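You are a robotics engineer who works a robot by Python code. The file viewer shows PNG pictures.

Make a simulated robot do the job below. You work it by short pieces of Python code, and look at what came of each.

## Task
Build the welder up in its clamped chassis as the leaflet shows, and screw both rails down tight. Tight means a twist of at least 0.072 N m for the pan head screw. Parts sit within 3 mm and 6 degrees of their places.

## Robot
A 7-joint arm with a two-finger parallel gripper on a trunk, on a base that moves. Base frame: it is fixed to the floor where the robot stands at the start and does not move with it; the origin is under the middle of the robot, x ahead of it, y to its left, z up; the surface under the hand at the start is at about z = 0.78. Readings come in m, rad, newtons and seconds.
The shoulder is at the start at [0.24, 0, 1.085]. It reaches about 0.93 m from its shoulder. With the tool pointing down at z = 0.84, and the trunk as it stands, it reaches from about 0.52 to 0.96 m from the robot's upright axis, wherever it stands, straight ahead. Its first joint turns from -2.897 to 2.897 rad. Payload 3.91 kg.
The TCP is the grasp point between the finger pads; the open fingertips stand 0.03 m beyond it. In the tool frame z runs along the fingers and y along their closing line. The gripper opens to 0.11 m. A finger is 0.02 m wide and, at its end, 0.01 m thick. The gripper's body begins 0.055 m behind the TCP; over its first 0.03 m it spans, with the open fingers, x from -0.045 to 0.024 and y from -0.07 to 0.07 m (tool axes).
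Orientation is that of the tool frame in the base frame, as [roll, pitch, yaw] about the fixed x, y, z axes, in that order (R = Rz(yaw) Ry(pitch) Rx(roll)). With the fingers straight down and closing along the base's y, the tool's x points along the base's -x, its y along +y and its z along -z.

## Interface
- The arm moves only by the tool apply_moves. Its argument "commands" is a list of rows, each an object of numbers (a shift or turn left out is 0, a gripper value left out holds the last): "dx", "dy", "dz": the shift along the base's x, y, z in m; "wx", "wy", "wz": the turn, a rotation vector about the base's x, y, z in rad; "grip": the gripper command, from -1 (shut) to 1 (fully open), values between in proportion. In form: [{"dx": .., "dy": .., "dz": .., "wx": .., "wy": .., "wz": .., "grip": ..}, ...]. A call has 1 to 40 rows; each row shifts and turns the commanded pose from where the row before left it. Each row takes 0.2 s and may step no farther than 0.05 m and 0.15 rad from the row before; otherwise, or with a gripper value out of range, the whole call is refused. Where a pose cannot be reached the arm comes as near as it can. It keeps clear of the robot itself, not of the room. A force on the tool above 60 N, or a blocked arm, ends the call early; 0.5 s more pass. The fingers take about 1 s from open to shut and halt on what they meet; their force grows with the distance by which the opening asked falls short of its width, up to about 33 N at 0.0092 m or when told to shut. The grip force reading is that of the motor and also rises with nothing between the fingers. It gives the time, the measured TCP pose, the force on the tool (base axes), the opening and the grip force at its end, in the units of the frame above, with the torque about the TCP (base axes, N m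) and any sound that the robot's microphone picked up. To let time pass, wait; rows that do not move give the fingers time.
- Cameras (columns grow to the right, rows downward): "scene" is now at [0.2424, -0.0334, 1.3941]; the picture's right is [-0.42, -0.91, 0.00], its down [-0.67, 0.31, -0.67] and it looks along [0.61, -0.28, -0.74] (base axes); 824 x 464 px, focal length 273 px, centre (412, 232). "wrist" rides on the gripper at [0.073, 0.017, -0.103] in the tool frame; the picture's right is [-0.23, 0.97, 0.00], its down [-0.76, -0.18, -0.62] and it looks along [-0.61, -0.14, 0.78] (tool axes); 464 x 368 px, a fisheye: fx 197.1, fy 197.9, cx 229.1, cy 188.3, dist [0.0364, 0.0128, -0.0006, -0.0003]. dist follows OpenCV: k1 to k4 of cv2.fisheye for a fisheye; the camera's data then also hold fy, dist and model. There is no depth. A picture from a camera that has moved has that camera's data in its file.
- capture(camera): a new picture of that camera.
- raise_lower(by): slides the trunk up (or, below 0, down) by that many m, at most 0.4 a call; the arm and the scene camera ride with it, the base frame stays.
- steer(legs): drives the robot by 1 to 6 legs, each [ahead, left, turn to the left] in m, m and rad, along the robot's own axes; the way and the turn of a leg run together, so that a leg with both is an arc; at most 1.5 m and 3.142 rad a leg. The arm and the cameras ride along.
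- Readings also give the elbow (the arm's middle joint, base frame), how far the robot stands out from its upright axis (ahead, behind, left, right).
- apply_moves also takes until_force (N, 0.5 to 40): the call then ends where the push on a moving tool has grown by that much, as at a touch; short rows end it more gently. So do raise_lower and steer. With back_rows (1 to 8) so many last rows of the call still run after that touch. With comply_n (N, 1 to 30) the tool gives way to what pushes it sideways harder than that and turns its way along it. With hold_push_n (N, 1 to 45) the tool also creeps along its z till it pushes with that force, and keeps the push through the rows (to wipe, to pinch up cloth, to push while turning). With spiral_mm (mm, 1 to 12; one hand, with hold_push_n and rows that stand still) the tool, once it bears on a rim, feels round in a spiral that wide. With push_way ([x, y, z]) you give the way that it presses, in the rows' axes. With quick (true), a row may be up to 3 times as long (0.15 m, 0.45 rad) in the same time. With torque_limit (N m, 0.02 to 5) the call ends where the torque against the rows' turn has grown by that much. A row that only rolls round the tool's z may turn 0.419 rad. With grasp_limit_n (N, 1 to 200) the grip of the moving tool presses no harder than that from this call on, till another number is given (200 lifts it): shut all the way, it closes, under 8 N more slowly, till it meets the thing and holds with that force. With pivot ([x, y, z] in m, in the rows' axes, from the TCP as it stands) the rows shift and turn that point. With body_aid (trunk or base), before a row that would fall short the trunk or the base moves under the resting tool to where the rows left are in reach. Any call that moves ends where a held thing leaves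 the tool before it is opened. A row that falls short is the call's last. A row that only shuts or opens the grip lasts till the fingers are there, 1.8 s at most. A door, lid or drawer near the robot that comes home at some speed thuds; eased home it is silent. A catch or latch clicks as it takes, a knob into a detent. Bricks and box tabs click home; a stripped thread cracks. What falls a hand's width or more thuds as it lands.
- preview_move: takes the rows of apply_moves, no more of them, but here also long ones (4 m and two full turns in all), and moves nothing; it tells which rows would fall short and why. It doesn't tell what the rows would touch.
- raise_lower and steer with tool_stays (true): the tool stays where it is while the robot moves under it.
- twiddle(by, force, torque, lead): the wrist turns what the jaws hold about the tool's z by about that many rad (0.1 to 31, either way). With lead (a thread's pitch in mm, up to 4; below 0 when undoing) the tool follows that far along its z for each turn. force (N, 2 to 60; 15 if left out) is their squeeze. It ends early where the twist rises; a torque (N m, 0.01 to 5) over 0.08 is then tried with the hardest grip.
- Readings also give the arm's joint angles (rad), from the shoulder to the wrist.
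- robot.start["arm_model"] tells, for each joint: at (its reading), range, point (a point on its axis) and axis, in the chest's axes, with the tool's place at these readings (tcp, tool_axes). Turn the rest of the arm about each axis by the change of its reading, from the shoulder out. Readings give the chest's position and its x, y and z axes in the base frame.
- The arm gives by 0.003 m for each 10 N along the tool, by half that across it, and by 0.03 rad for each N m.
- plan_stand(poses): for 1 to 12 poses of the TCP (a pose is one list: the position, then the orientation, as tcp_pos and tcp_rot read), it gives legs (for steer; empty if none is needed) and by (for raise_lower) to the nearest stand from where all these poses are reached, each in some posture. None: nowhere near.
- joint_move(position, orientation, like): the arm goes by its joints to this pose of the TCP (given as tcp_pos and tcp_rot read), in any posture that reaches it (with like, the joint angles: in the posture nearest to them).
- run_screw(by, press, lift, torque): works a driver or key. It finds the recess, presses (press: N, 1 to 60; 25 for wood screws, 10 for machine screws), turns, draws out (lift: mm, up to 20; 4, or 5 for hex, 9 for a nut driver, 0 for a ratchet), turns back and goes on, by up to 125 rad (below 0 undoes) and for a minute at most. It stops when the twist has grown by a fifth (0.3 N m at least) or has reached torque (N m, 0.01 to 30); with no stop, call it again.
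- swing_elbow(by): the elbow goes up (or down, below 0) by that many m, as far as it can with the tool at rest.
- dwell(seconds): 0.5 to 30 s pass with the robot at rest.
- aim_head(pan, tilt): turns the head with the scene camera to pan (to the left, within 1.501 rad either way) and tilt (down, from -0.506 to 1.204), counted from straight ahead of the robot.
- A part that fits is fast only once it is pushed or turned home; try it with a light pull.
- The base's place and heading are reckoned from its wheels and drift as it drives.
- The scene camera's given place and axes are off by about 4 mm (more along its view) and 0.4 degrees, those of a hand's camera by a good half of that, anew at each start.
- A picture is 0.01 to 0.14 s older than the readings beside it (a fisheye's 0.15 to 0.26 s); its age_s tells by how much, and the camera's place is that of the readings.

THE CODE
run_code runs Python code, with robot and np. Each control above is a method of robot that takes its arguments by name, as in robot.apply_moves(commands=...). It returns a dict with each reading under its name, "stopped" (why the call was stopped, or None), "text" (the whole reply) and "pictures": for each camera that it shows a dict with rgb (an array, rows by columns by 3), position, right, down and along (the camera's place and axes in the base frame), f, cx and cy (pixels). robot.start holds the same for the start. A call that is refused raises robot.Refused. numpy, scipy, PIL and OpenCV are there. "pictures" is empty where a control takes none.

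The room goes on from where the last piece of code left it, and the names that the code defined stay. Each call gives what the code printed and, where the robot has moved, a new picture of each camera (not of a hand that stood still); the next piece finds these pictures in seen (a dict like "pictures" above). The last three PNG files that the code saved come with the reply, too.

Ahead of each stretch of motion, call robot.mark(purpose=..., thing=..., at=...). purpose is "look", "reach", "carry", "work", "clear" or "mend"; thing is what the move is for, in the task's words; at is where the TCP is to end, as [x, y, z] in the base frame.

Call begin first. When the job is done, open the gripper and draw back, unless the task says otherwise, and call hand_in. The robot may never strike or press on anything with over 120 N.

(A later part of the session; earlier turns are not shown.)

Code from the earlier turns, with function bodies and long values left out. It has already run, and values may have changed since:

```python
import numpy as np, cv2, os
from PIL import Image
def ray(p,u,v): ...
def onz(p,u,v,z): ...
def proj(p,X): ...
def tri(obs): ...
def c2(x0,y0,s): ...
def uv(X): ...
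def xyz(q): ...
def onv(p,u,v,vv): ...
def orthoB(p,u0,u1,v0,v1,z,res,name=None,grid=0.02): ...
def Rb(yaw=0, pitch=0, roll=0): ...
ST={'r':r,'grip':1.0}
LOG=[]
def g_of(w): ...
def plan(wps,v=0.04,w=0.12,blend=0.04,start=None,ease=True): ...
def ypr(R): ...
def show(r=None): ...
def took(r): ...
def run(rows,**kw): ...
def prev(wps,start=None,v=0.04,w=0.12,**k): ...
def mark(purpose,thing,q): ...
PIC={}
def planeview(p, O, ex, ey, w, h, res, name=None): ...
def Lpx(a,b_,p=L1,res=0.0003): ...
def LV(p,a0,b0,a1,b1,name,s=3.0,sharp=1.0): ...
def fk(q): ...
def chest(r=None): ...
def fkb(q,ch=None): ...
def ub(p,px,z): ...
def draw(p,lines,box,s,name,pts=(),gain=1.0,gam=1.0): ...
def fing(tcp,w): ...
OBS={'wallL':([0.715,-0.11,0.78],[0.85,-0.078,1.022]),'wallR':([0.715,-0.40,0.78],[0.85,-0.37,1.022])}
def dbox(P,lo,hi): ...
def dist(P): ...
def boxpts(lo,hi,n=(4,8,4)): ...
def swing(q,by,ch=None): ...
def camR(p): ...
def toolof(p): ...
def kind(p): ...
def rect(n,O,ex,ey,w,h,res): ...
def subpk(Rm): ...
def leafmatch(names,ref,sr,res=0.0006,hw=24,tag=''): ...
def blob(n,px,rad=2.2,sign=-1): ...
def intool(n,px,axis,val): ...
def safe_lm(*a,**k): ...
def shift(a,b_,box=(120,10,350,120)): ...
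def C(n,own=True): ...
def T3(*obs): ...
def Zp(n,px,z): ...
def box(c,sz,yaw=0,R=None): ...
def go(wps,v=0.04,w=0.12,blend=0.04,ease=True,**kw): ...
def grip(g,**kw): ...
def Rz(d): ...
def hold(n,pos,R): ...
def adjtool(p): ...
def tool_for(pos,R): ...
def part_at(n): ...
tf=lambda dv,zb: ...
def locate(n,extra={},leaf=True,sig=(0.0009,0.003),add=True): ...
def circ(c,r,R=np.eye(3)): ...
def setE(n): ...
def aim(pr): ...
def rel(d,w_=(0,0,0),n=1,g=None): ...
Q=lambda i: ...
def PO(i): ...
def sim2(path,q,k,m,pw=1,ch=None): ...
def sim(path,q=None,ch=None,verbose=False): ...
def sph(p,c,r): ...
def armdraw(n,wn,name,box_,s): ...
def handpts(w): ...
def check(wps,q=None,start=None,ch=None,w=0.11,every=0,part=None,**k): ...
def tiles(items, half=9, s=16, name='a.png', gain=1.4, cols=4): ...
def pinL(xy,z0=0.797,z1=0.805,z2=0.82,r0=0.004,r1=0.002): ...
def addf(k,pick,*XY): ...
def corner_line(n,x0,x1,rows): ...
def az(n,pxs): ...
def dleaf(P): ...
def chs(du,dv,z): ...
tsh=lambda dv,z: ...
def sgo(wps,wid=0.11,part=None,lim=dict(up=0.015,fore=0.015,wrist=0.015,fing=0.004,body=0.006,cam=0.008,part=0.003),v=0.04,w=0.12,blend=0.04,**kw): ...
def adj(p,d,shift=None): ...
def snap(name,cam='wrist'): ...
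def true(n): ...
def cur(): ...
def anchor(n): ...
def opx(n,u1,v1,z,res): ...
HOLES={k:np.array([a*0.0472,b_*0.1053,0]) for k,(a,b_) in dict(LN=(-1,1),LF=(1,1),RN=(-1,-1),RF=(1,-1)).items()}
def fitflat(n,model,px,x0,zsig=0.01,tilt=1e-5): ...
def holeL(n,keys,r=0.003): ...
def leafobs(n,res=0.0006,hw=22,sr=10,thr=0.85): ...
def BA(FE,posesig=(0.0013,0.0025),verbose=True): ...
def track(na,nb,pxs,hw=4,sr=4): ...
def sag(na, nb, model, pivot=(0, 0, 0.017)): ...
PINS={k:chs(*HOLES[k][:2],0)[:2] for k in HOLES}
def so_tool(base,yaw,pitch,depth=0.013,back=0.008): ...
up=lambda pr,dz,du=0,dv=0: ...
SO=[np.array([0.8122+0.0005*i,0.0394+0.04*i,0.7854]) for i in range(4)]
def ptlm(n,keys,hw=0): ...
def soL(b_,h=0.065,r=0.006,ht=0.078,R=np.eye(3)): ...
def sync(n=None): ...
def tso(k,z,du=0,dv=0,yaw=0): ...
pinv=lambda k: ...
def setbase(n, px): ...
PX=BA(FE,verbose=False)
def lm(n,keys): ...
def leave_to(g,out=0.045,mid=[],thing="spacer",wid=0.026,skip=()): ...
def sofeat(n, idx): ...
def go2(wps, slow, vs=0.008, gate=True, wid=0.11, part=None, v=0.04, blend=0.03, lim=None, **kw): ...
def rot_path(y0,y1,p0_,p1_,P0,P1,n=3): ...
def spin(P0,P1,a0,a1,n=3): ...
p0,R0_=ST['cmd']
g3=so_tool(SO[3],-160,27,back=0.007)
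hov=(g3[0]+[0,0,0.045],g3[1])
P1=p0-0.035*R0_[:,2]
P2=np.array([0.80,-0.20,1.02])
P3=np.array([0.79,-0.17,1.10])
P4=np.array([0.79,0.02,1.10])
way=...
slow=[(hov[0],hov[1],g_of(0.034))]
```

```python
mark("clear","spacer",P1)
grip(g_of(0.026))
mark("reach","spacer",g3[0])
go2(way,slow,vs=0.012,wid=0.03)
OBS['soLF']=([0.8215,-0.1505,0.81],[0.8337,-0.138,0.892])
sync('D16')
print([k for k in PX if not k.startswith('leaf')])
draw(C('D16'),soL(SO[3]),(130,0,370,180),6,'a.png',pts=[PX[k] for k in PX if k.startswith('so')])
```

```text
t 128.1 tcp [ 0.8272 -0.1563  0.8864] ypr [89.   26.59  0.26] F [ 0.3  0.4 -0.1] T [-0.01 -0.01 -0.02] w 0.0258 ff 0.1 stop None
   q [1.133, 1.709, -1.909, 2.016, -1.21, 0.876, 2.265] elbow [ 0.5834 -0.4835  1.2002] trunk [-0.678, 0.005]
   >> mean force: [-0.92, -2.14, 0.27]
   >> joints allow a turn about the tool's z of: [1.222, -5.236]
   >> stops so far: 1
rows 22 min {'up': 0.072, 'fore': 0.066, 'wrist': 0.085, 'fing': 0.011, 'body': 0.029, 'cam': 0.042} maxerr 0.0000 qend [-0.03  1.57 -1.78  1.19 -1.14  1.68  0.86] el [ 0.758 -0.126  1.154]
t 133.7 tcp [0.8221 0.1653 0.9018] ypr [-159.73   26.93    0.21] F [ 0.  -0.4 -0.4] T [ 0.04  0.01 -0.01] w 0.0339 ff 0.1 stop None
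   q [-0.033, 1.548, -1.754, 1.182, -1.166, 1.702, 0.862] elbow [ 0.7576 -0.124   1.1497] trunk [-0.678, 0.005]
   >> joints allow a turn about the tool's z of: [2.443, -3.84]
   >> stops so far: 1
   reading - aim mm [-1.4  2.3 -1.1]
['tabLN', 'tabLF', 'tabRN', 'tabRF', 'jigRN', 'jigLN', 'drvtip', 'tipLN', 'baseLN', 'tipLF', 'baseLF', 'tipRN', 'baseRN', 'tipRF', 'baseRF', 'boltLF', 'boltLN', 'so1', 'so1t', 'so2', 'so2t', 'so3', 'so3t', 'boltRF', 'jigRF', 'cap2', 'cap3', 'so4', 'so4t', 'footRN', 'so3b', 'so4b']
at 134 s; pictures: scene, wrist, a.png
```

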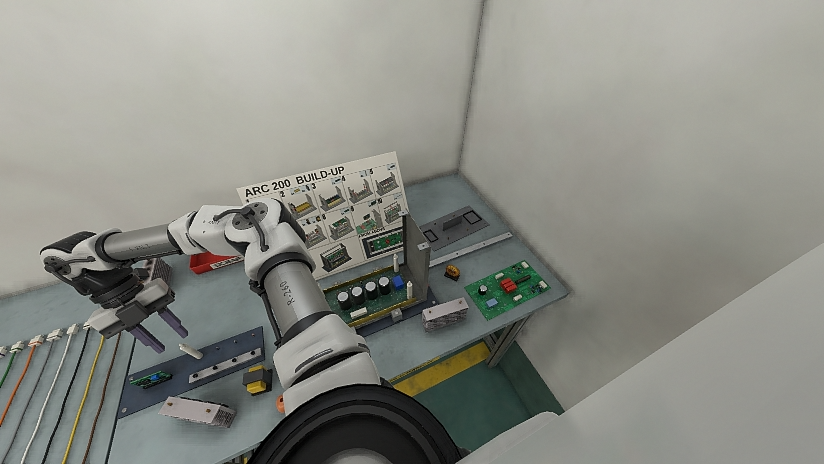

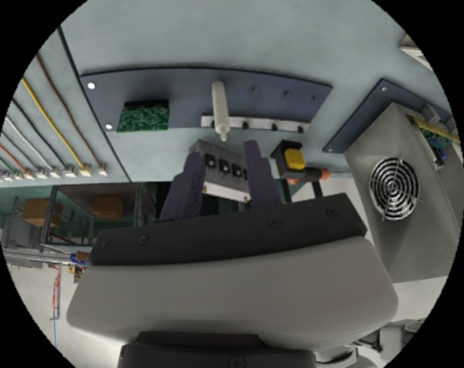

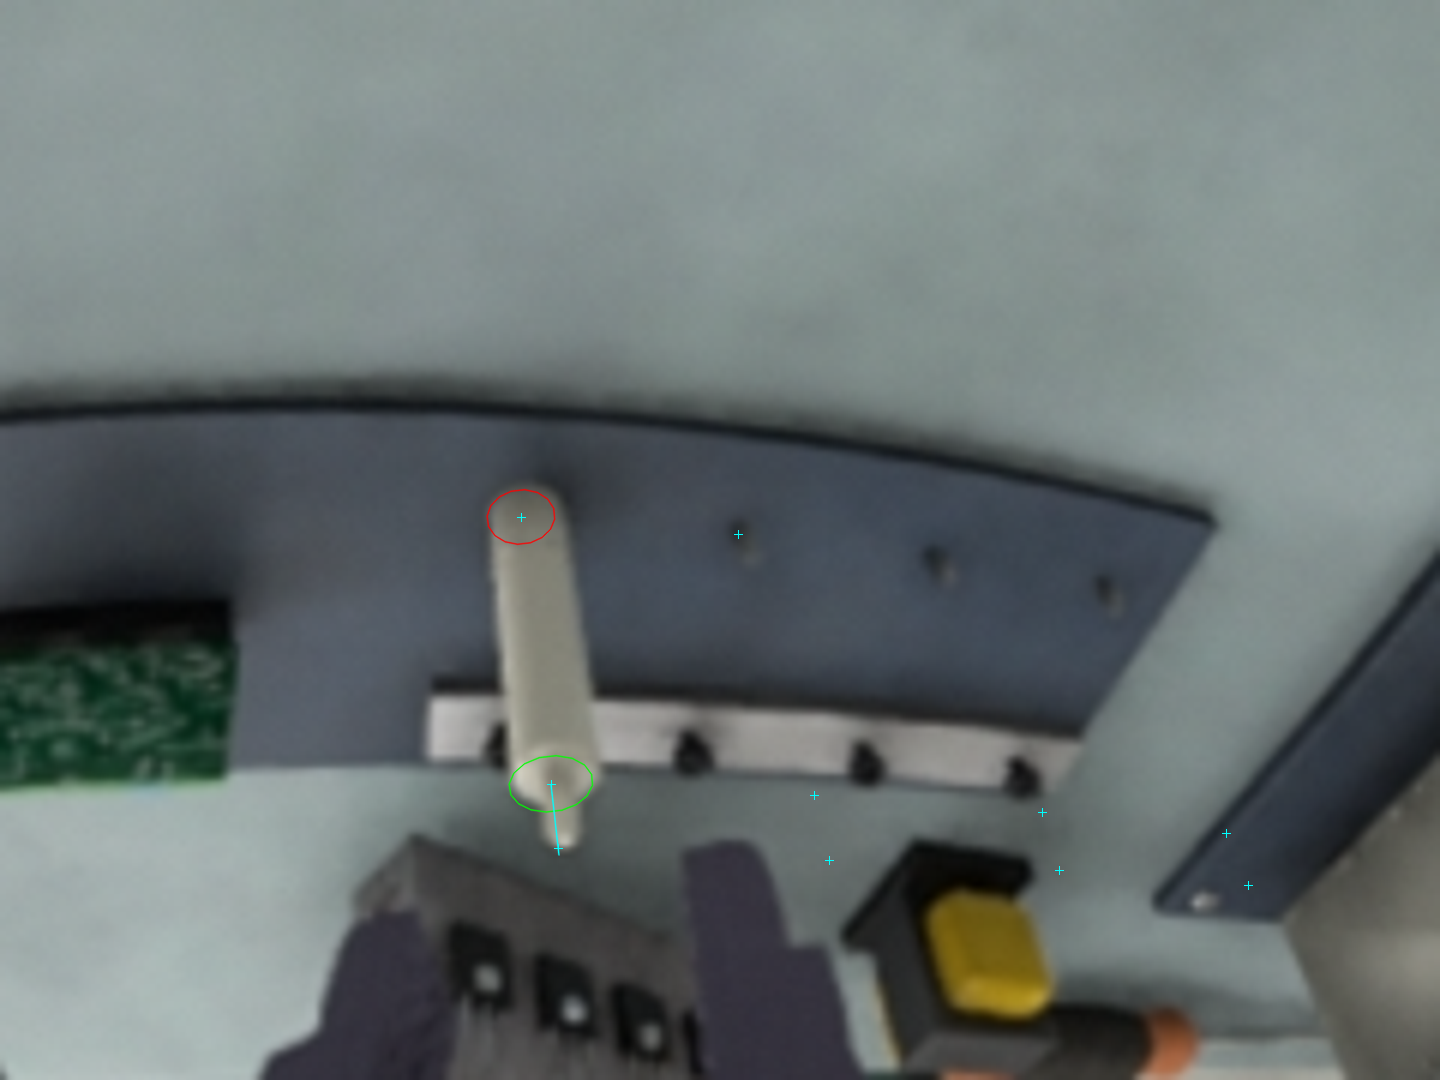

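```python
c=c2(130,0,6)
ex={'so4b':c(527,514),'so4':c(554,777),'so4t':c(562,838),'so3b':c(741,531)}
ex.update(lm('D16',['jigLN','boltLF','jigRN']))
print(ex)
locate('D16',ex,leaf=False,add=False)
draw(C('D16'),soL(SO[3]),(130,0,370,180),6,'a.png',pts=[PX[k] for k in PX if k.startswith(('so','jig'))])
```

```text
{'so4b': (217.33333333333331, 85.16666666666667), 'so4': (221.83333333333331, 129.0), 'so4t': (223.16666666666669, 139.16666666666666), 'so3b': (253.0, 88.0), 'boltLF': (np.float64(436.14572165737565), np.float64(117.73224552726577)), 'jigRN': (np.float64(421.2015016805995), np.float64(157.11901673141122))}
D16 leaf 0 rms 0.00 {'so4b': [-0.7, -0.29], 'so4': [0.19, -0.01], 'so4t': [0.14, 0.36], 'so3b': [-0.26, -0.5], 'boltLF': [-0.08, 1.77], 'jigRN': [0.07, 1.32]}
   tool [0.8231 0.165  0.9039] [-160.23   27.14    0.39] corr mm [-1.4  0.8  0.1] deg [-0.26  0.03 -0.44] ('true-aim mm', array([-0.4,  2. ,  1. ]), array([-0.38,  0.02, -0.06]))
at 134 s; pictures: a.png
```

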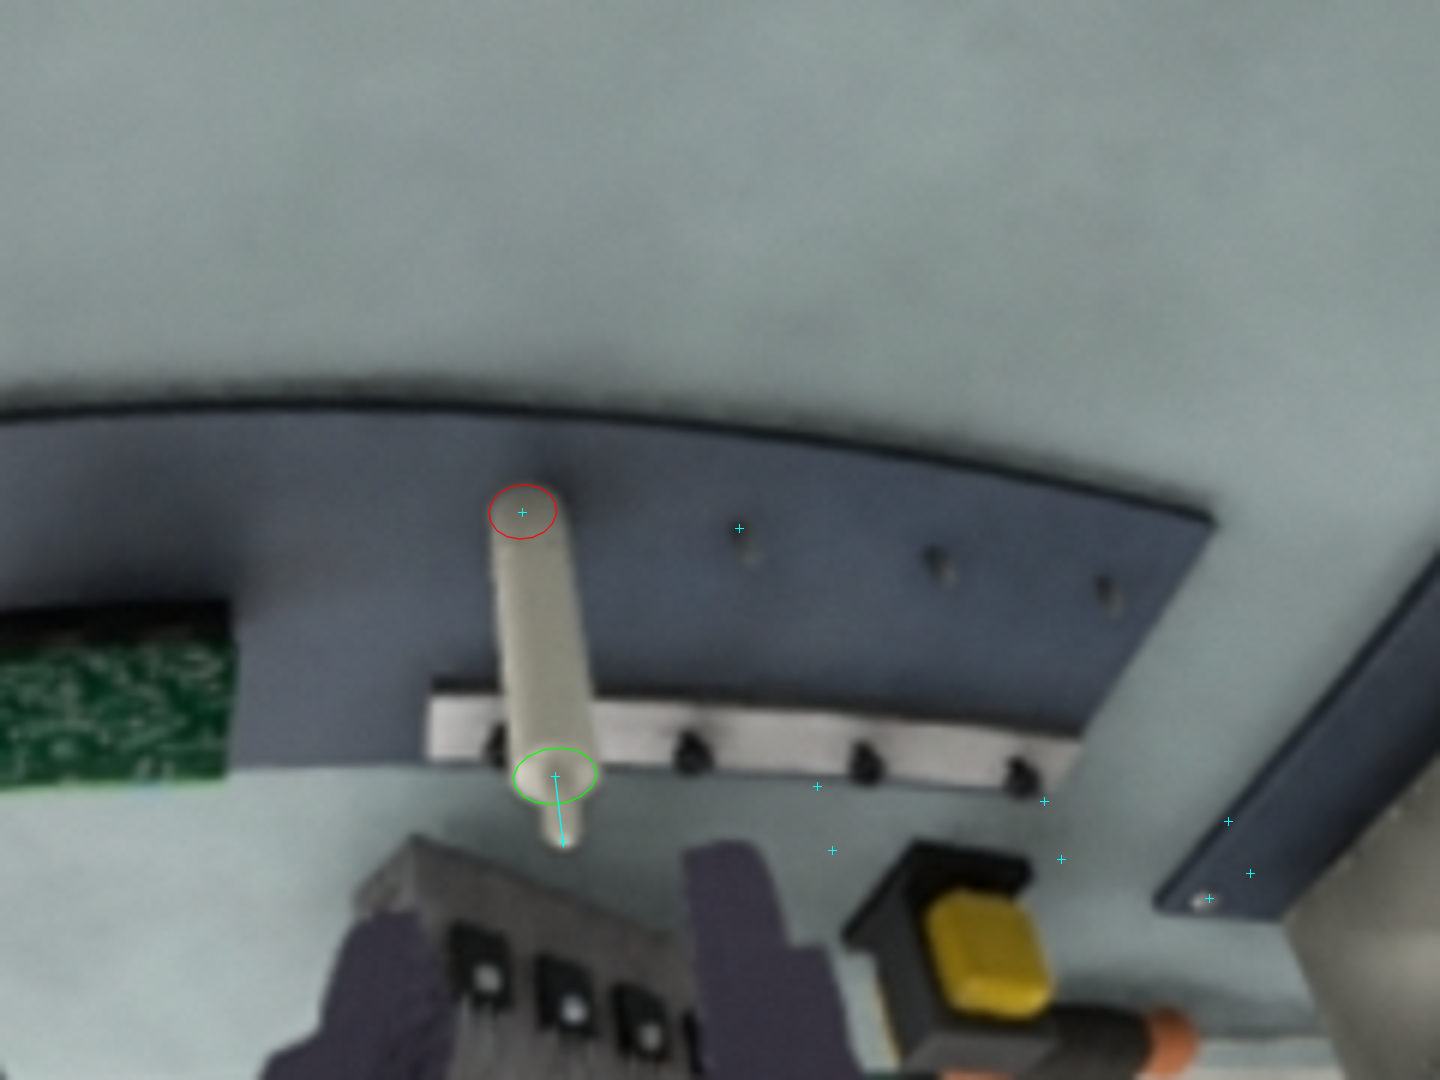

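```python
ex={'so4b':c(527,514),'so4':c(554,777),'so4t':c(562,838),'so3b':c(741,531),'jigLN':c(1203,902)}
locate('D16',ex,leaf=False,add=False); anchor('D16')
sgo([(g3[0]+[0,0,0.02],g3[1]),g3],wid=0.034,v=0.01,blend=0.003)
sync('D17')
draw(C('D17'),soL(SO[3]),(130,30,370,210),6,'a.png',pts=[PX[k] for k in PX if k.startswith(('so','jig'))])
```

```text
D16 leaf 0 rms 0.00 {'so4b': [-0.44, -0.2], 'so4': [0.14, -0.01], 'so4t': [0.02, 0.33], 'so3b': [-0.15, -0.11], 'jigLN': [0.41, 0.2]}
   tool [0.8236 0.1649 0.9043] [-159.68   27.11    0.1 ] corr mm [-1.   0.7  0.5] deg [-0.    0.09 -0.02] ('true-aim mm', array([0.1, 1.9, 1.4]), array([-0.12,  0.07,  0.36]))
rows 7 min {'up': 0.047, 'fore': 0.046, 'wrist': 0.222, 'fing': 0.195, 'body': 0.169, 'cam': 0.202} maxerr 0.0001 qend [-0.05  1.5  -1.82  1.15 -1.18  1.63  0.83] el [ 0.757 -0.12   1.13 ]
t 135.4 tcp [0.823  0.1624 0.8561] ypr [-160.24   26.99    0.26] F [-0.4 -0.8  0.6] T [-0.03 -0.01  0.03] w 0.0339 ff 0.1 stop None
   q [-0.045, 1.485, -1.794, 1.145, -1.206, 1.648, 0.836] elbow [ 0.7551 -0.1217  1.1254] trunk [-0.678, 0.005]
   >> joints allow a turn about the tool's z of: [2.269, -3.84]
   >> stops so far: 1
   reading - aim mm [-0.5 -0.6 -1.8] deg [-0.22 -0.09 -0.12]
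at 135 s; pictures: scene, wrist, a.png
```

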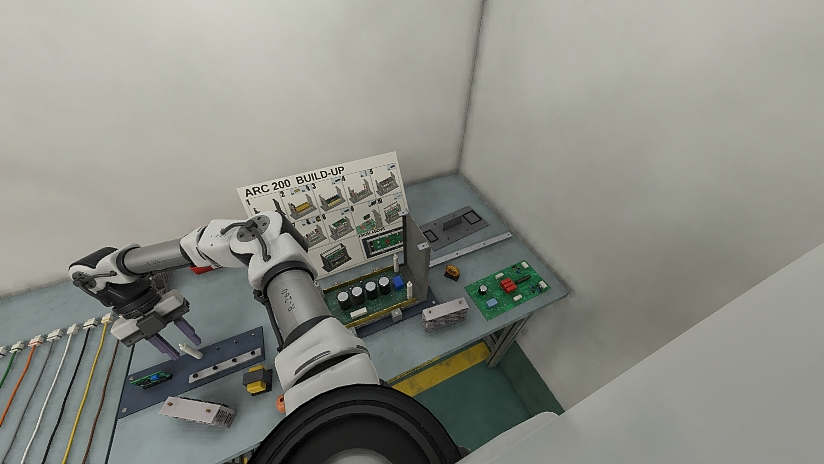

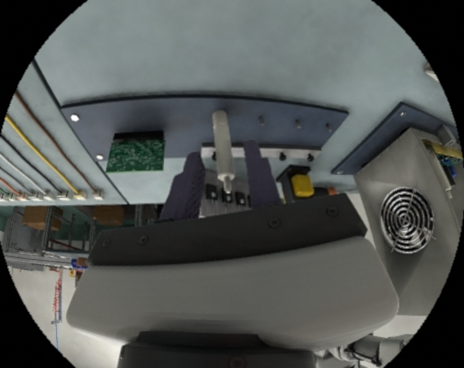

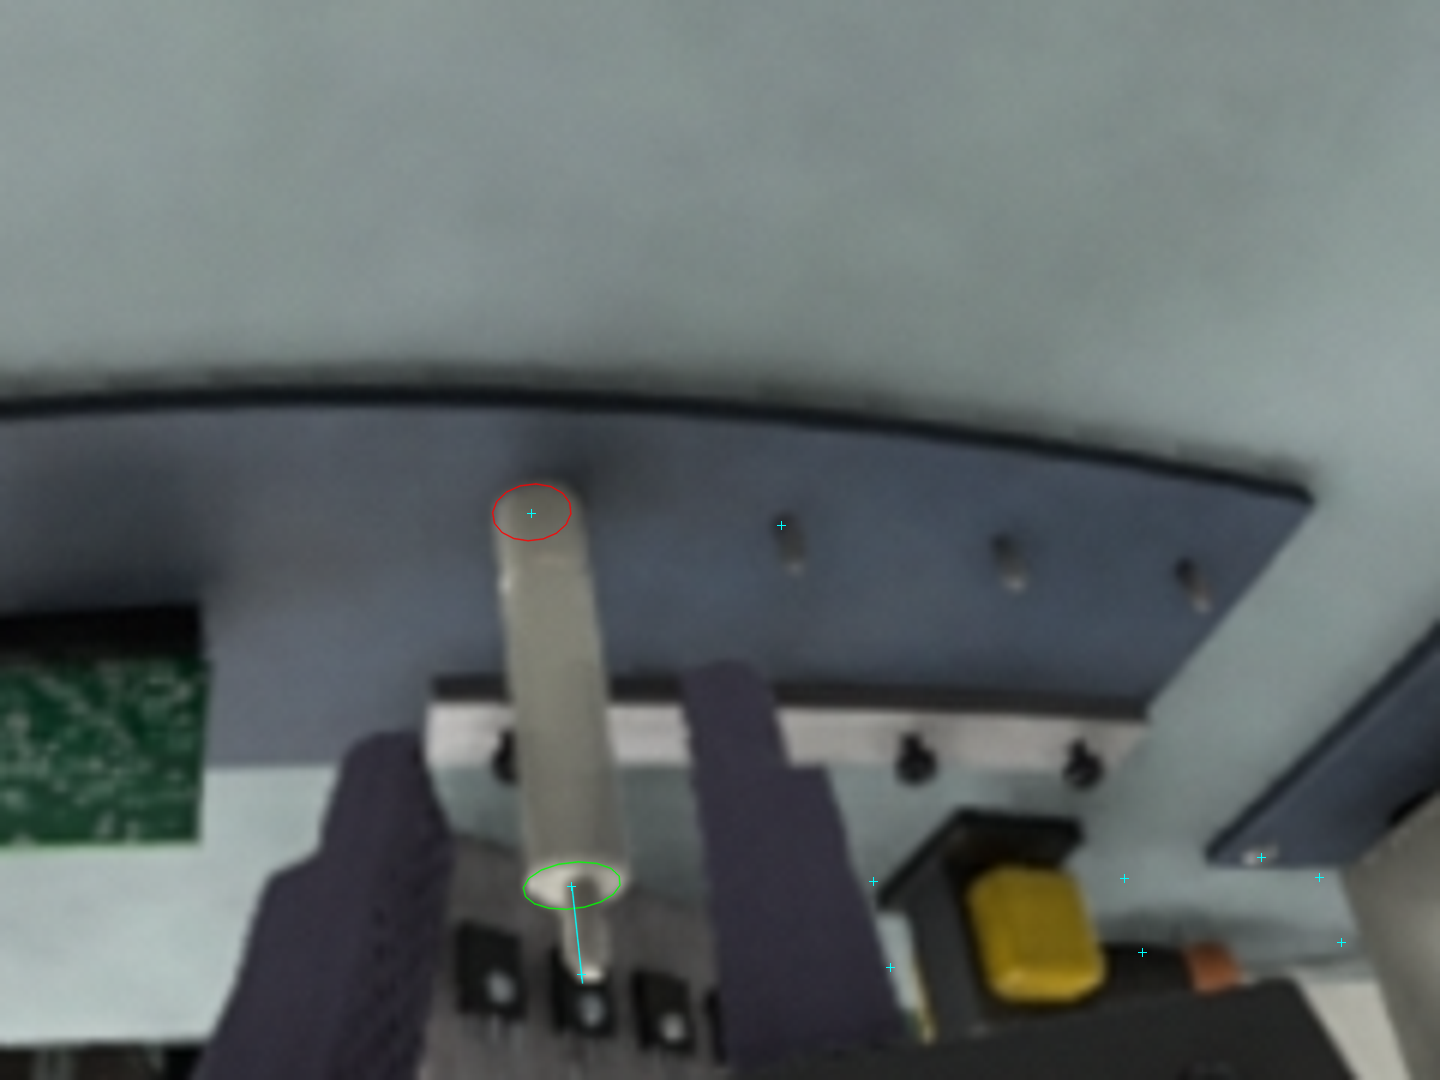

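```python
c=c2(130,30,6)
ex={'so4b':c(537,511),'so4':c(578,882),'so4t':c(589,972),'so3b':c(786,526),'jigLN':c(1258,857)}
locate('D17',ex,leaf=False,add=False); anchor('D17')
grip(-1,grasp_limit_n=22)
sync('D18'); PIC['D18']['dpose']=np.zeros(6)
locate('D18',{'so3b':c(786,526),'jigLN':c(1258,857)},leaf=False,add=False)
hold('D17',SO[3],np.eye(3)); print(ST['held'][0])
SOP=np.array([[0.006*np.cos(a),0.006*np.sin(a),z] for a in np.linspace(0,6.28,7) for z in (0,0.03,0.065)])
hv=tso('LN',0.838,yaw=-110)
A0=true('D17')
way=[up(A0,0.03),(np.array([0.805,0.10,1.08]),Rb(-175,25))]+rot_path(-175,-235,25,22,[0.805,0.10,1.08],[0.77,-0.03,1.135],2)+[(np.array([0.75,-0.18,1.125]),Rb(-265,24)),(np.array([0.737,-0.19,1.02]),Rb(-270,27)),(hv[0]+[0,-0.006,0.03],hv[1])]
check(way+[hv],w=0.0115,part=SOP,every=3)
draw(C('D18'),soL(*[part_at('D18')[0]]),(130,30,370,210),6,'a.png',pts=[PX[k] for k in PX if k.startswith(('so','jig'))])
```

```text
D17 leaf 0 rms 0.00 {'so4b': [0.01, 0.14], 'so4': [0.05, 0.28], 'so4t': [-0.15, -0.18], 'so3b': [-0.08, -0.22], 'jigLN': [0.49, 0.02]}
   tool [0.8238 0.1636 0.8574] [-160.18   26.99    0.15] corr mm [-1.1  0.8 -0.7] deg [-0.02  0.04  0.06] ('true-aim mm', array([ 0.3,  0.6, -0.5]), array([-0.12, -0.06, -0.11]))
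t 137.0 tcp [0.8228 0.1621 0.8562] ypr [-160.24   26.81   -0.15] F [ 0.6  0.2 -0.1] T [-0.01 -0.03 -0.02] w 0.0118 ff 19.2 stop None
   q [-0.04, 1.485, -1.794, 1.152, -1.208, 1.642, 0.838] elbow [ 0.7558 -0.1234  1.1246] trunk [-0.678, 0.005]
   >> mean force: [0.08, 0.14, -0.13]
   >> joints allow a turn about the tool's z of: [2.269, -3.84]
   >> stops so far: 1
D18 leaf 0 rms 0.00 {'so3b': [-0.15, -0.1], 'jigLN': [0.61, 0.28]}
   tool [0.8239 0.1634 0.8575] [-160.17   26.91    0.03] corr mm [-0.8  0.2 -0.4] deg [-0.16  0.11  0.  ] ('true-aim mm', array([ 0.1, -0.2,  0. ]), array([ 0.13, -0.04, -0.05]))
[0.0229 0.0004 0.0692]
0 [0.8238 0.1636 0.8729] [-0.04  1.51 -1.78  1.16 -1.19  1.66  0.85] el [ 0.757 -0.122  1.133] err 0.0000 {}
3 [0.8152 0.1344 0.9758] [ 0.11  1.67 -1.7   1.37 -1.06  1.7   1.04] el [ 0.761 -0.176  1.193] err 0.0000 {}
6 [0.8052 0.1004 1.0675] [ 0.25  1.83 -1.61  1.51 -0.91  1.71  1.21] el [ 0.748 -0.225  1.253] err 0.0000 {}
9 [0.7929 0.0549 1.0991] [ 0.47  1.88 -1.53  1.69 -0.84  1.59  1.52] el [ 0.723 -0.296  1.276] err 0.0000 {}
12 [0.7813 0.0118 1.1173] [ 0.68  1.89 -1.44  1.85 -0.84  1.5   1.83] el [ 0.689 -0.36   1.282] err 0.0000 {}
15 [ 0.7686 -0.0436  1.1324] [ 0.92  1.88 -1.33  2.01 -0.86  1.44  2.12] el [ 0.638 -0.422  1.283] err 0.0000 {}
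18 [ 0.7564 -0.1321  1.1282] [ 1.23  1.82 -1.26  2.14 -0.89  1.41  2.3 ] el [ 0.553 -0.49   1.262] err 0.0000 {'part': 0.032}
21 [ 0.7427 -0.1856  1.0658] [ 1.44  1.71 -1.37  2.27 -1.02  1.3   2.36] el [ 0.485 -0.523  1.222] err 0.0000 {}
24 [ 0.7342 -0.1646  0.949 ] [ 1.42  1.6  -1.68  2.34 -1.32  1.1   2.42] el [ 0.495 -0.526  1.17 ] err 0.0000 {'fing': 0.018, 'part': 0.021}
26 [ 0.7337 -0.155   0.91  ] [ 1.39  1.56 -1.79  2.33 -1.43  1.04  2.45] el [ 0.506 -0.522  1.152] err 0.0000 {'fing': 0.006, 'body': 0.04, 'part': 0.012}
rows 27 min {'up': 0.05, 'fore': 0.051, 'wrist': 0.096, 'fing': 0.006, 'body': 0.04, 'cam': 0.052, 'part': 0.012} maxerr 0.0000 qend [ 1.39  1.56 -1.79  2.33 -1.43  1.04  2.45] el [ 0.506 -0.522  1.152]
at 137 s; pictures: scene, wrist, a.png
```

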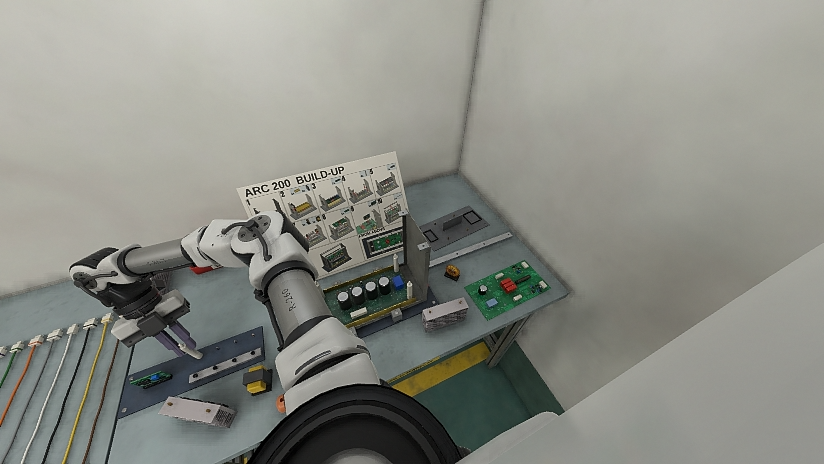

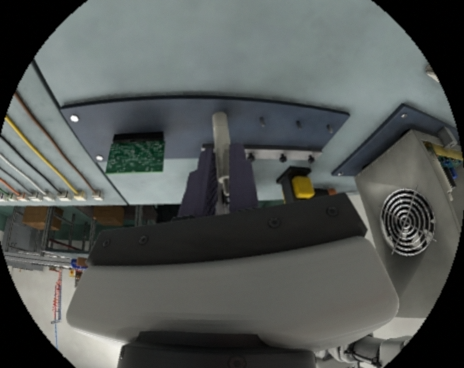

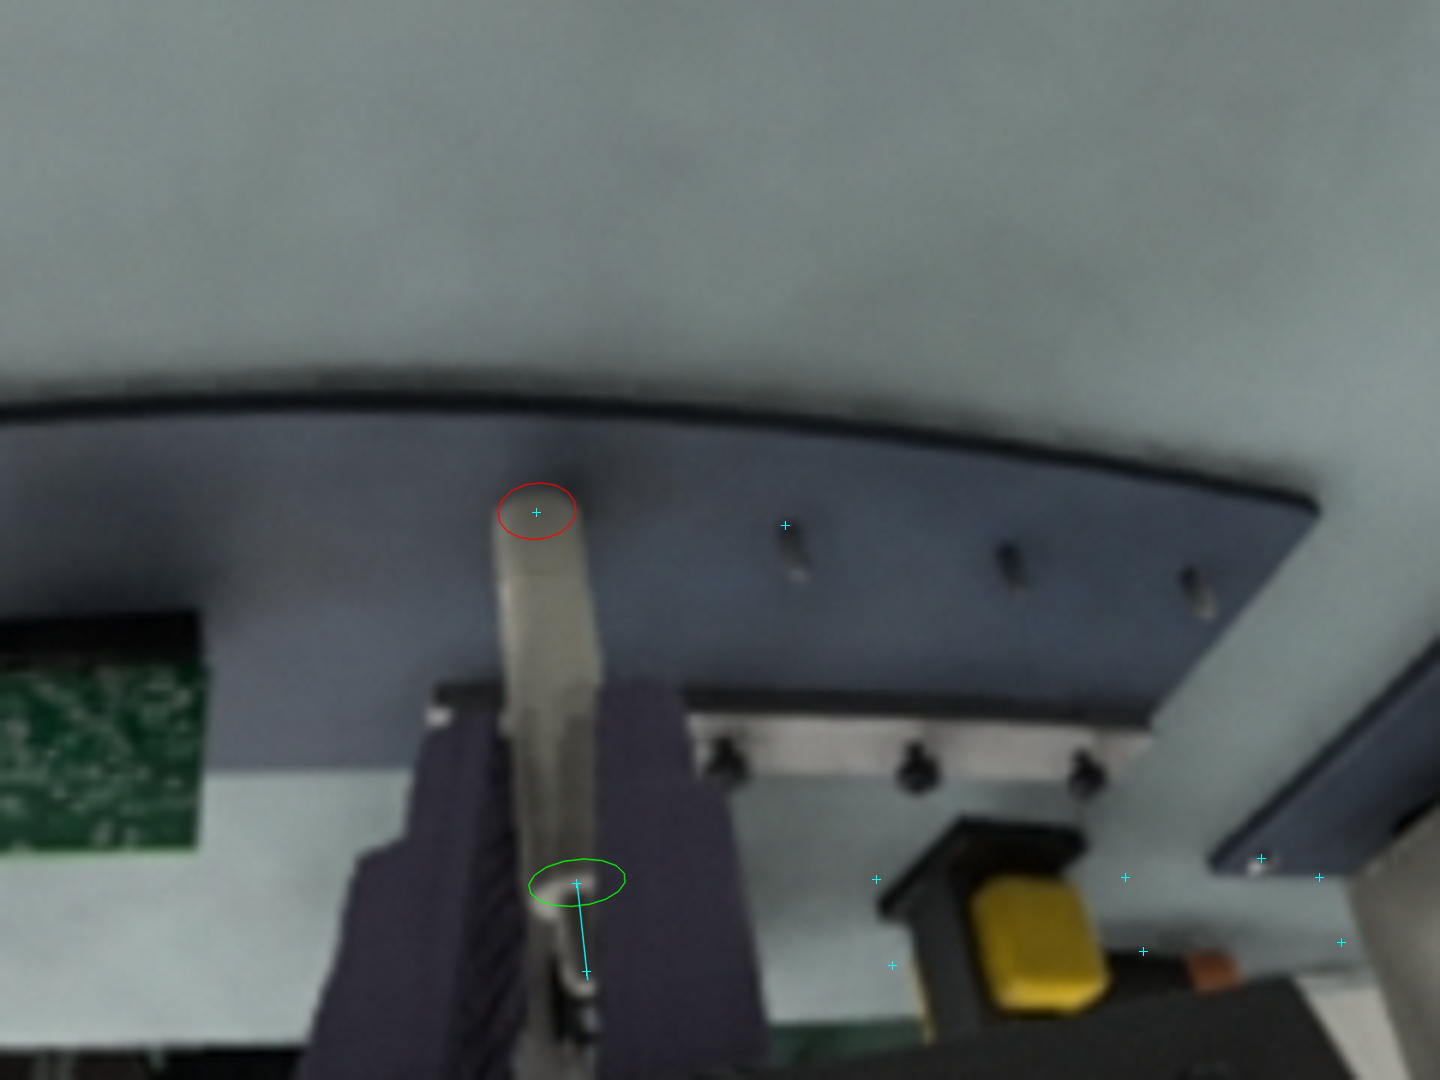

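```python
locate('D18',{'so3b':c(790,533),'jigLN':c(1258,864),'so4b':c(538,518)},leaf=False,add=False)
hold('D18',SO[3],np.eye(3)); setbase('D18',c(537,518)); anchor('D18'); print(ST['held'][0])
hv=tso('LN',0.838,dv=-0.002,yaw=-110)
mark("carry","spacer",tso('LN',0.8136,yaw=-110)[0])
A0=true('D18')
way=[up(A0,0.035),(np.array([0.805,0.10,1.08]),Rb(-175,25))]+rot_path(-175,-235,25,22,[0.805,0.10,1.08],[0.77,-0.03,1.135],2)+[(np.array([0.75,-0.18,1.125]),Rb(-265,24)),(np.array([0.737,-0.19,1.02]),Rb(-270,27)),(hv[0]+[0,-0.006,0.03],hv[1])]
go2(way,[hv],vs=0.008,wid=0.0115,part=SOP,blend=0.02)
sync('D19'); locate('D19',lm('D19',['boltLF','boltLN']),add=False)
pp,pR=part_at('D19'); print(pp)
draw(C('D19'),soL(pp,R=pR)+[np.array([[*PINS[k][:2],0.8136],[*PINS[k][:2],0.825]]) for k in ('LN',)]+soL(np.array([*PINS['LF'],0.8136])),(70,0,310,180),6,'a.png',gain=1.3)
```

```text
D18 leaf 0 rms 0.00 {'so3b': [-0.46, -0.2], 'jigLN': [0.81, 0.1], 'so4b': [0.07, 0.07]}
   tool [0.8241 0.1635 0.8565] [-160.09   26.77   -0.06] corr mm [-0.6  0.3 -1.3] deg [-0.04  0.01  0.05] ('true-aim mm', array([ 0.3, -0.1, -0.9]), array([ 0.25, -0.14, -0.  ]))
foot y -0.22 mm
[0.022  0.0002 0.0686]
rows 27 min {'up': 0.05, 'fore': 0.05, 'wrist': 0.095, 'fing': 0.008, 'body': 0.04, 'cam': 0.051, 'part': 0.014} maxerr 0.0000 qend [ 1.39  1.56 -1.79  2.33 -1.44  1.05  2.44] el [ 0.504 -0.523  1.151]
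t 143.5 tcp [ 0.7328 -0.1585  0.9082] ypr [89.8  26.87  0.26] F [ 0.6  0.2 -0.7] T [ 0.01  0.01 -0.01] w 0.0116 ff 19.8 stop None
   q [1.36, 1.677, -1.841, 2.327, -1.36, 0.93, 2.41] elbow [ 0.5122 -0.5185  1.1918] trunk [-0.678, 0.005]
   >> joints allow a turn about the tool's z of: [0.873, -5.411]
   >> stops so far: 1
   reading - aim mm [-0.4 -1.3 -0.9]
D19 leaf 21 rms 0.20 {'boltLF': [1.14, -3.89], 'boltLN': [-0.55, -0.12]}
   tool [ 0.7332 -0.1574  0.9085] [89.93 27.03  0.05] corr mm [-1.6  0.4 -1.3] deg [ 0.25 -0.21  0.1 ] ('true-aim mm', array([-0.1, -0.2, -0.6]), array([0.27, 0.1 , 0.07]))
[ 0.733  -0.1459  0.8374]
at 144 s; pictures: scene, wrist, a.png
```

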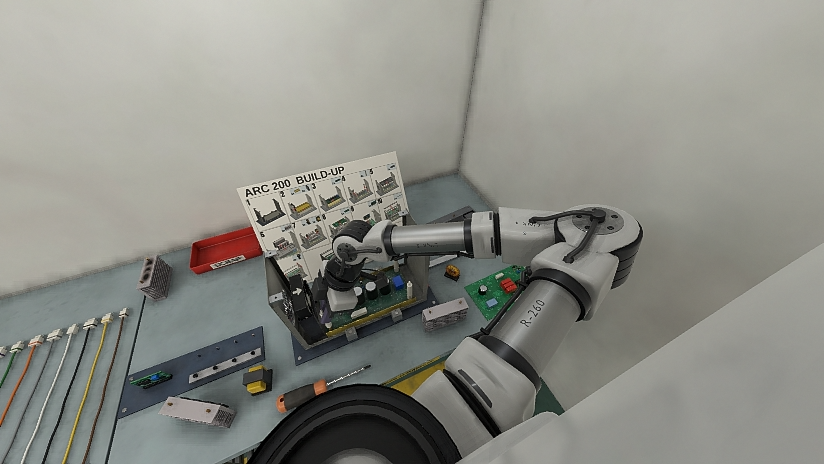

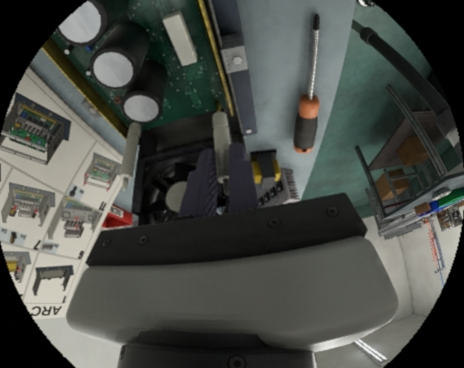

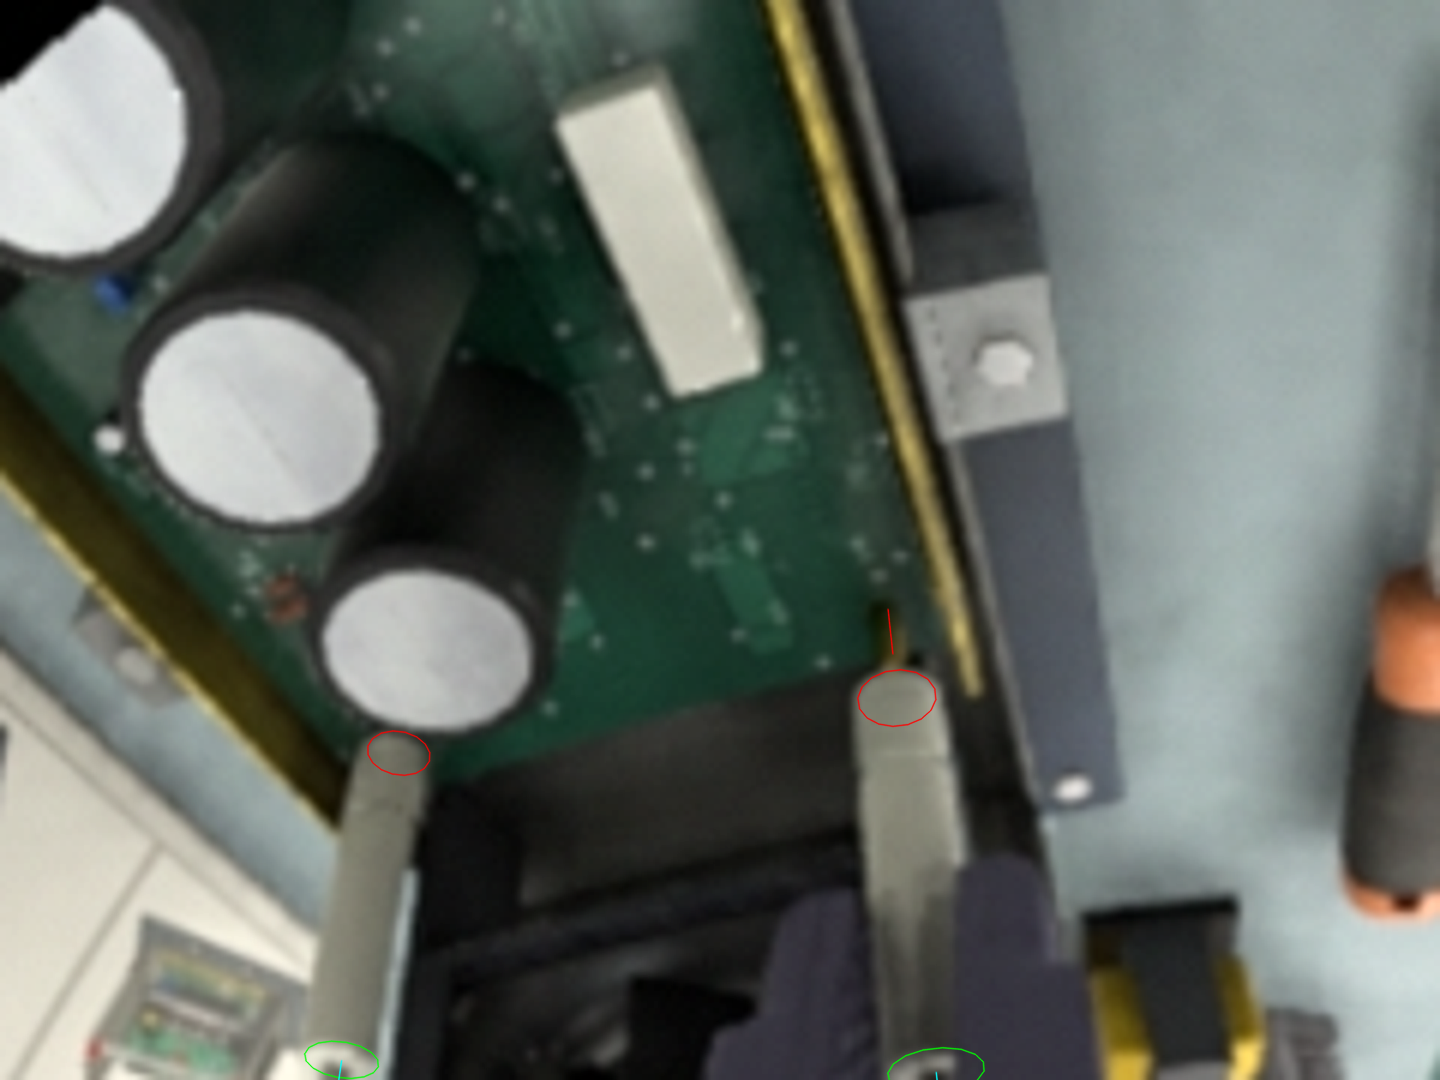

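```python
c=c2(70,0,6)
locate('D19',{'boltLN':lm('D19',['boltLN'])['boltLN'],'boltLF':c(134,664),'jigLN':c(1072,790)},add=False); anchor('D19')
w=[tso('LN',0.8315,dv=-0.001,du=-0.0002,yaw=-110),tso('LN',0.808,dv=-0.001,du=-0.0002,yaw=-110)]
r=go(w,v=0.003,blend=0.0005,ease=False,until_force=4.5)
ST['cmd']=None
sync('D20'); locate('D20',lm('D20',['boltLN']),add=False); print(part_at('D20')[0])
```

```text
D19 leaf 21 rms 0.19 {'boltLN': [-1.03, -0.23], 'boltLF': [1.05, -0.15], 'jigLN': [0.11, 0.13]}
   tool [ 0.733  -0.1576  0.9089] [89.9  27.07  0.14] corr mm [-1.8  0.3 -0.9] deg [ 0.28 -0.14  0.1 ] ('true-aim mm', array([-0.3, -0.4, -0.2]), array([0.3 , 0.18, 0.07]))
t 145.9 tcp [ 0.731  -0.1563  0.8871] ypr [89.98 26.53 -0.44] F [ 3.9 -2.1 -2.4] T [ 0.02 -0.07  0.  ] w 0.0116 ff 19.6 stop stopped in row 10: the force on the tool changed by as much as was asked; the commanded pose now lies on the row's line, as far along as the tool got
   q [1.344, 1.656, -1.902, 2.32, -1.428, 0.892, 2.423] elbow [ 0.5179 -0.518   1.1837] trunk [-0.679, 0.004]
   >> joints allow a turn about the tool's z of: [1.047, -5.411]
   >> heard: snap
   >> stops so far: 1
   >> stopped in row 10: the force on the tool changed by as much as was asked; the commanded pose now lies on the row's line, as far along as the tool got
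D20 leaf 18 rms 0.21 {'boltLN': [-0.26, -0.09]}
   tool [ 0.7331 -0.1565  0.8866] [90.13 26.7  -0.51] corr mm [-0.2  0.3 -1.6] deg [ 0.17 -0.19  0.03] 
[ 0.7336 -0.1454  0.8155]
at 146 s; pictures: scene, wrist
```

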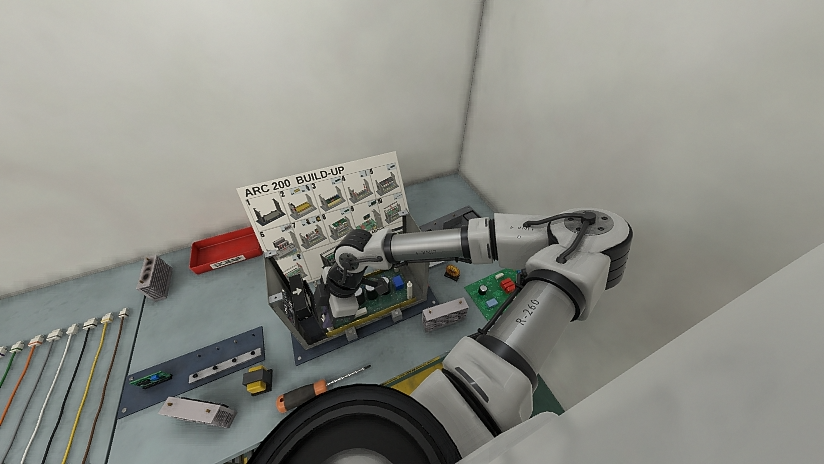

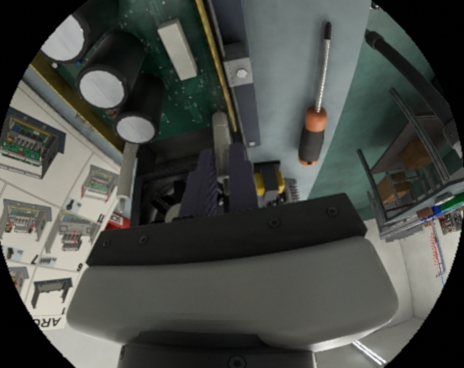

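```python
mark("work","spacer",true('D20')[0])
r=run(rel([0,0,0.004],n=4),until_force=3); ST['cmd']=None
print(list(PIC))
ims=[orthoB(C(n),0.84,1.04,-0.76,-0.45,0.782,0.0004,None,0.02) for n in ('B1','B2')]
Image.fromarray(np.concatenate([np.array(i) for i in ims],0)).save('a.png')
```

```text
t 147.1 tcp [ 0.7312 -0.1563  0.8871] ypr [90.09 26.64 -0.09] F [ 1.5 -1.1 -0.1] T [ 0.02 -0.03  0.01] w 0.0116 ff 19.8 stop stopped in row 3: the force on the tool changed by as much as was asked; the commanded pose now lies on the row's line, as far along as the tool got
   q [1.344, 1.656, -1.902, 2.316, -1.424, 0.894, 2.419] elbow [ 0.5192 -0.5161  1.185 ] trunk [-0.679, 0.004]
   >> joints allow a turn about the tool's z of: [1.047, -5.411]
   >> stops so far: 1
   >> stopped in row 3: the force on the tool changed by as much as was asked; the commanded pose now lies on the row's line, as far along as the tool got
['S0', 'W0', 'S1', 'W1', 'L1', 'S2', 'L2', 'P1', 'S3', 'Pn', 'F1', 'F2', 'F3', 'F4', 'F5', 'S4', 'F6', 'F7', 'B1', 'S5', 'B2', 'B3', 'B4', 'S6', 'B5', 'S7', 'B6', 'B7', 'B8', 'B9', 'K1', 'K2', 'K2b', 'K3', 'K4', 'K5', 'D1', 'D2', 'D3', 'D4', 'D5', 'D6', 'D7', 'D8', 'D9', 'D10', 'D11', 'D12', 'D13', 'D14', 'D15', 'D16', 'D17', 'D18', 'D19', 'D20']
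at 147 s; pictures: scene, wrist, a.png
```

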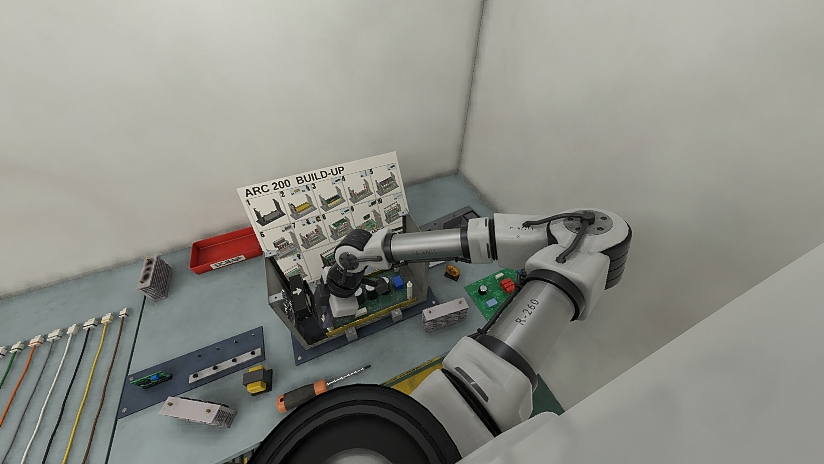

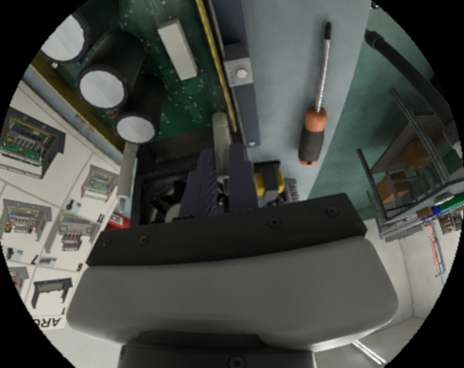

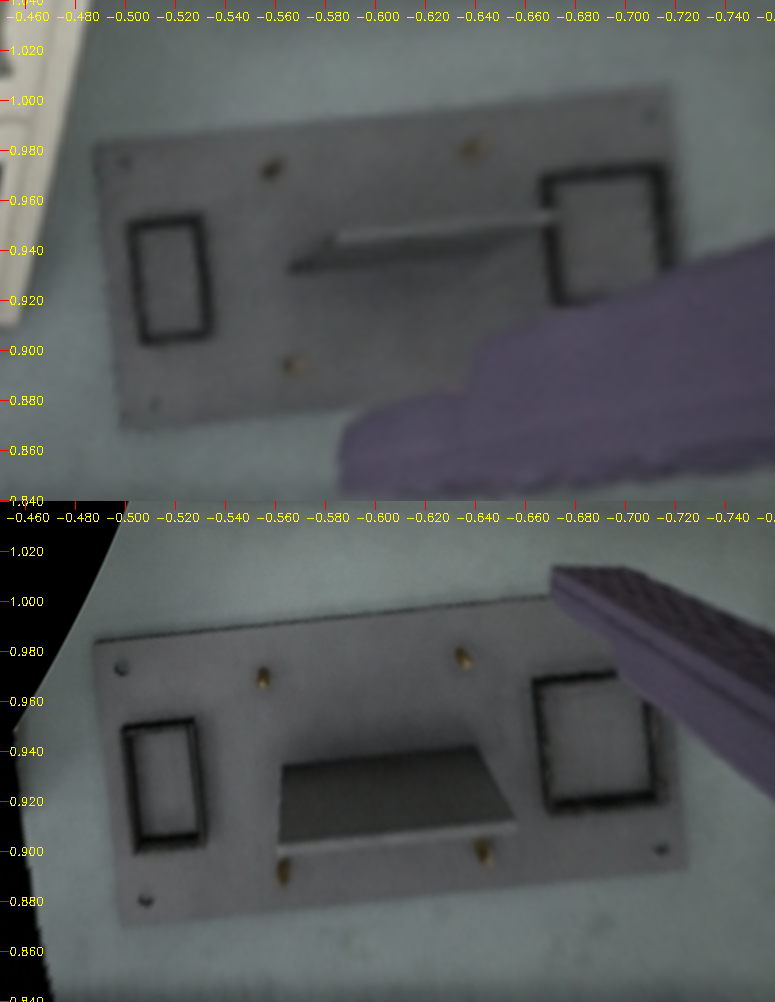

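```python
print(HOLES)
for n in ('B1','B2','B3','B4'): print(n,true(n)[0],np.round(ypr(true(n)[1]),1),uv(C(n)['position']))
m=proj(C('B2'),xyz(np.array([0.937,-0.607,0.78]))); print(m)
draw(C('B2'),[],(0,0,290,200),5,'a.png',gain=1.6)
m=proj(C('B1'),xyz(np.array([0.937,-0.607,0.78]))); print(m)
draw(C('B1'),[],(int(m[0])-80,int(m[1])-80,int(m[0])+80,int(m[1])+80),6,'b.png',gain=1.6)
```

```text
{'LN': array([-0.0472,  0.1053,  0.    ]), 'LF': array([0.0472, 0.1053, 0.    ]), 'RN': array([-0.0472, -0.1053,  0.    ]), 'RF': array([ 0.0472, -0.1053,  0.    ])}
B1 [ 0.7926 -0.4587  1.1012] [-90.    0.1  -0. ] [ 0.8144 -0.3836  1.209 ]
B2 [ 1.052  -0.6434  0.8915] [-90.6  -0.    0.1] [ 1.0744 -0.5689  0.9995]
B3 [ 1.0572 -0.6439  0.8203] [-90.3  -0.1   0. ] [ 1.0794 -0.5694  0.9284]
B4 [ 0.9283 -0.4996  1.1344] [-90.4   0.    0.1] [ 0.9504 -0.4248  1.2423]
[127.4684 121.157 ]
[298.6677 138.8987]
at 147 s; pictures: a.png, b.png
```

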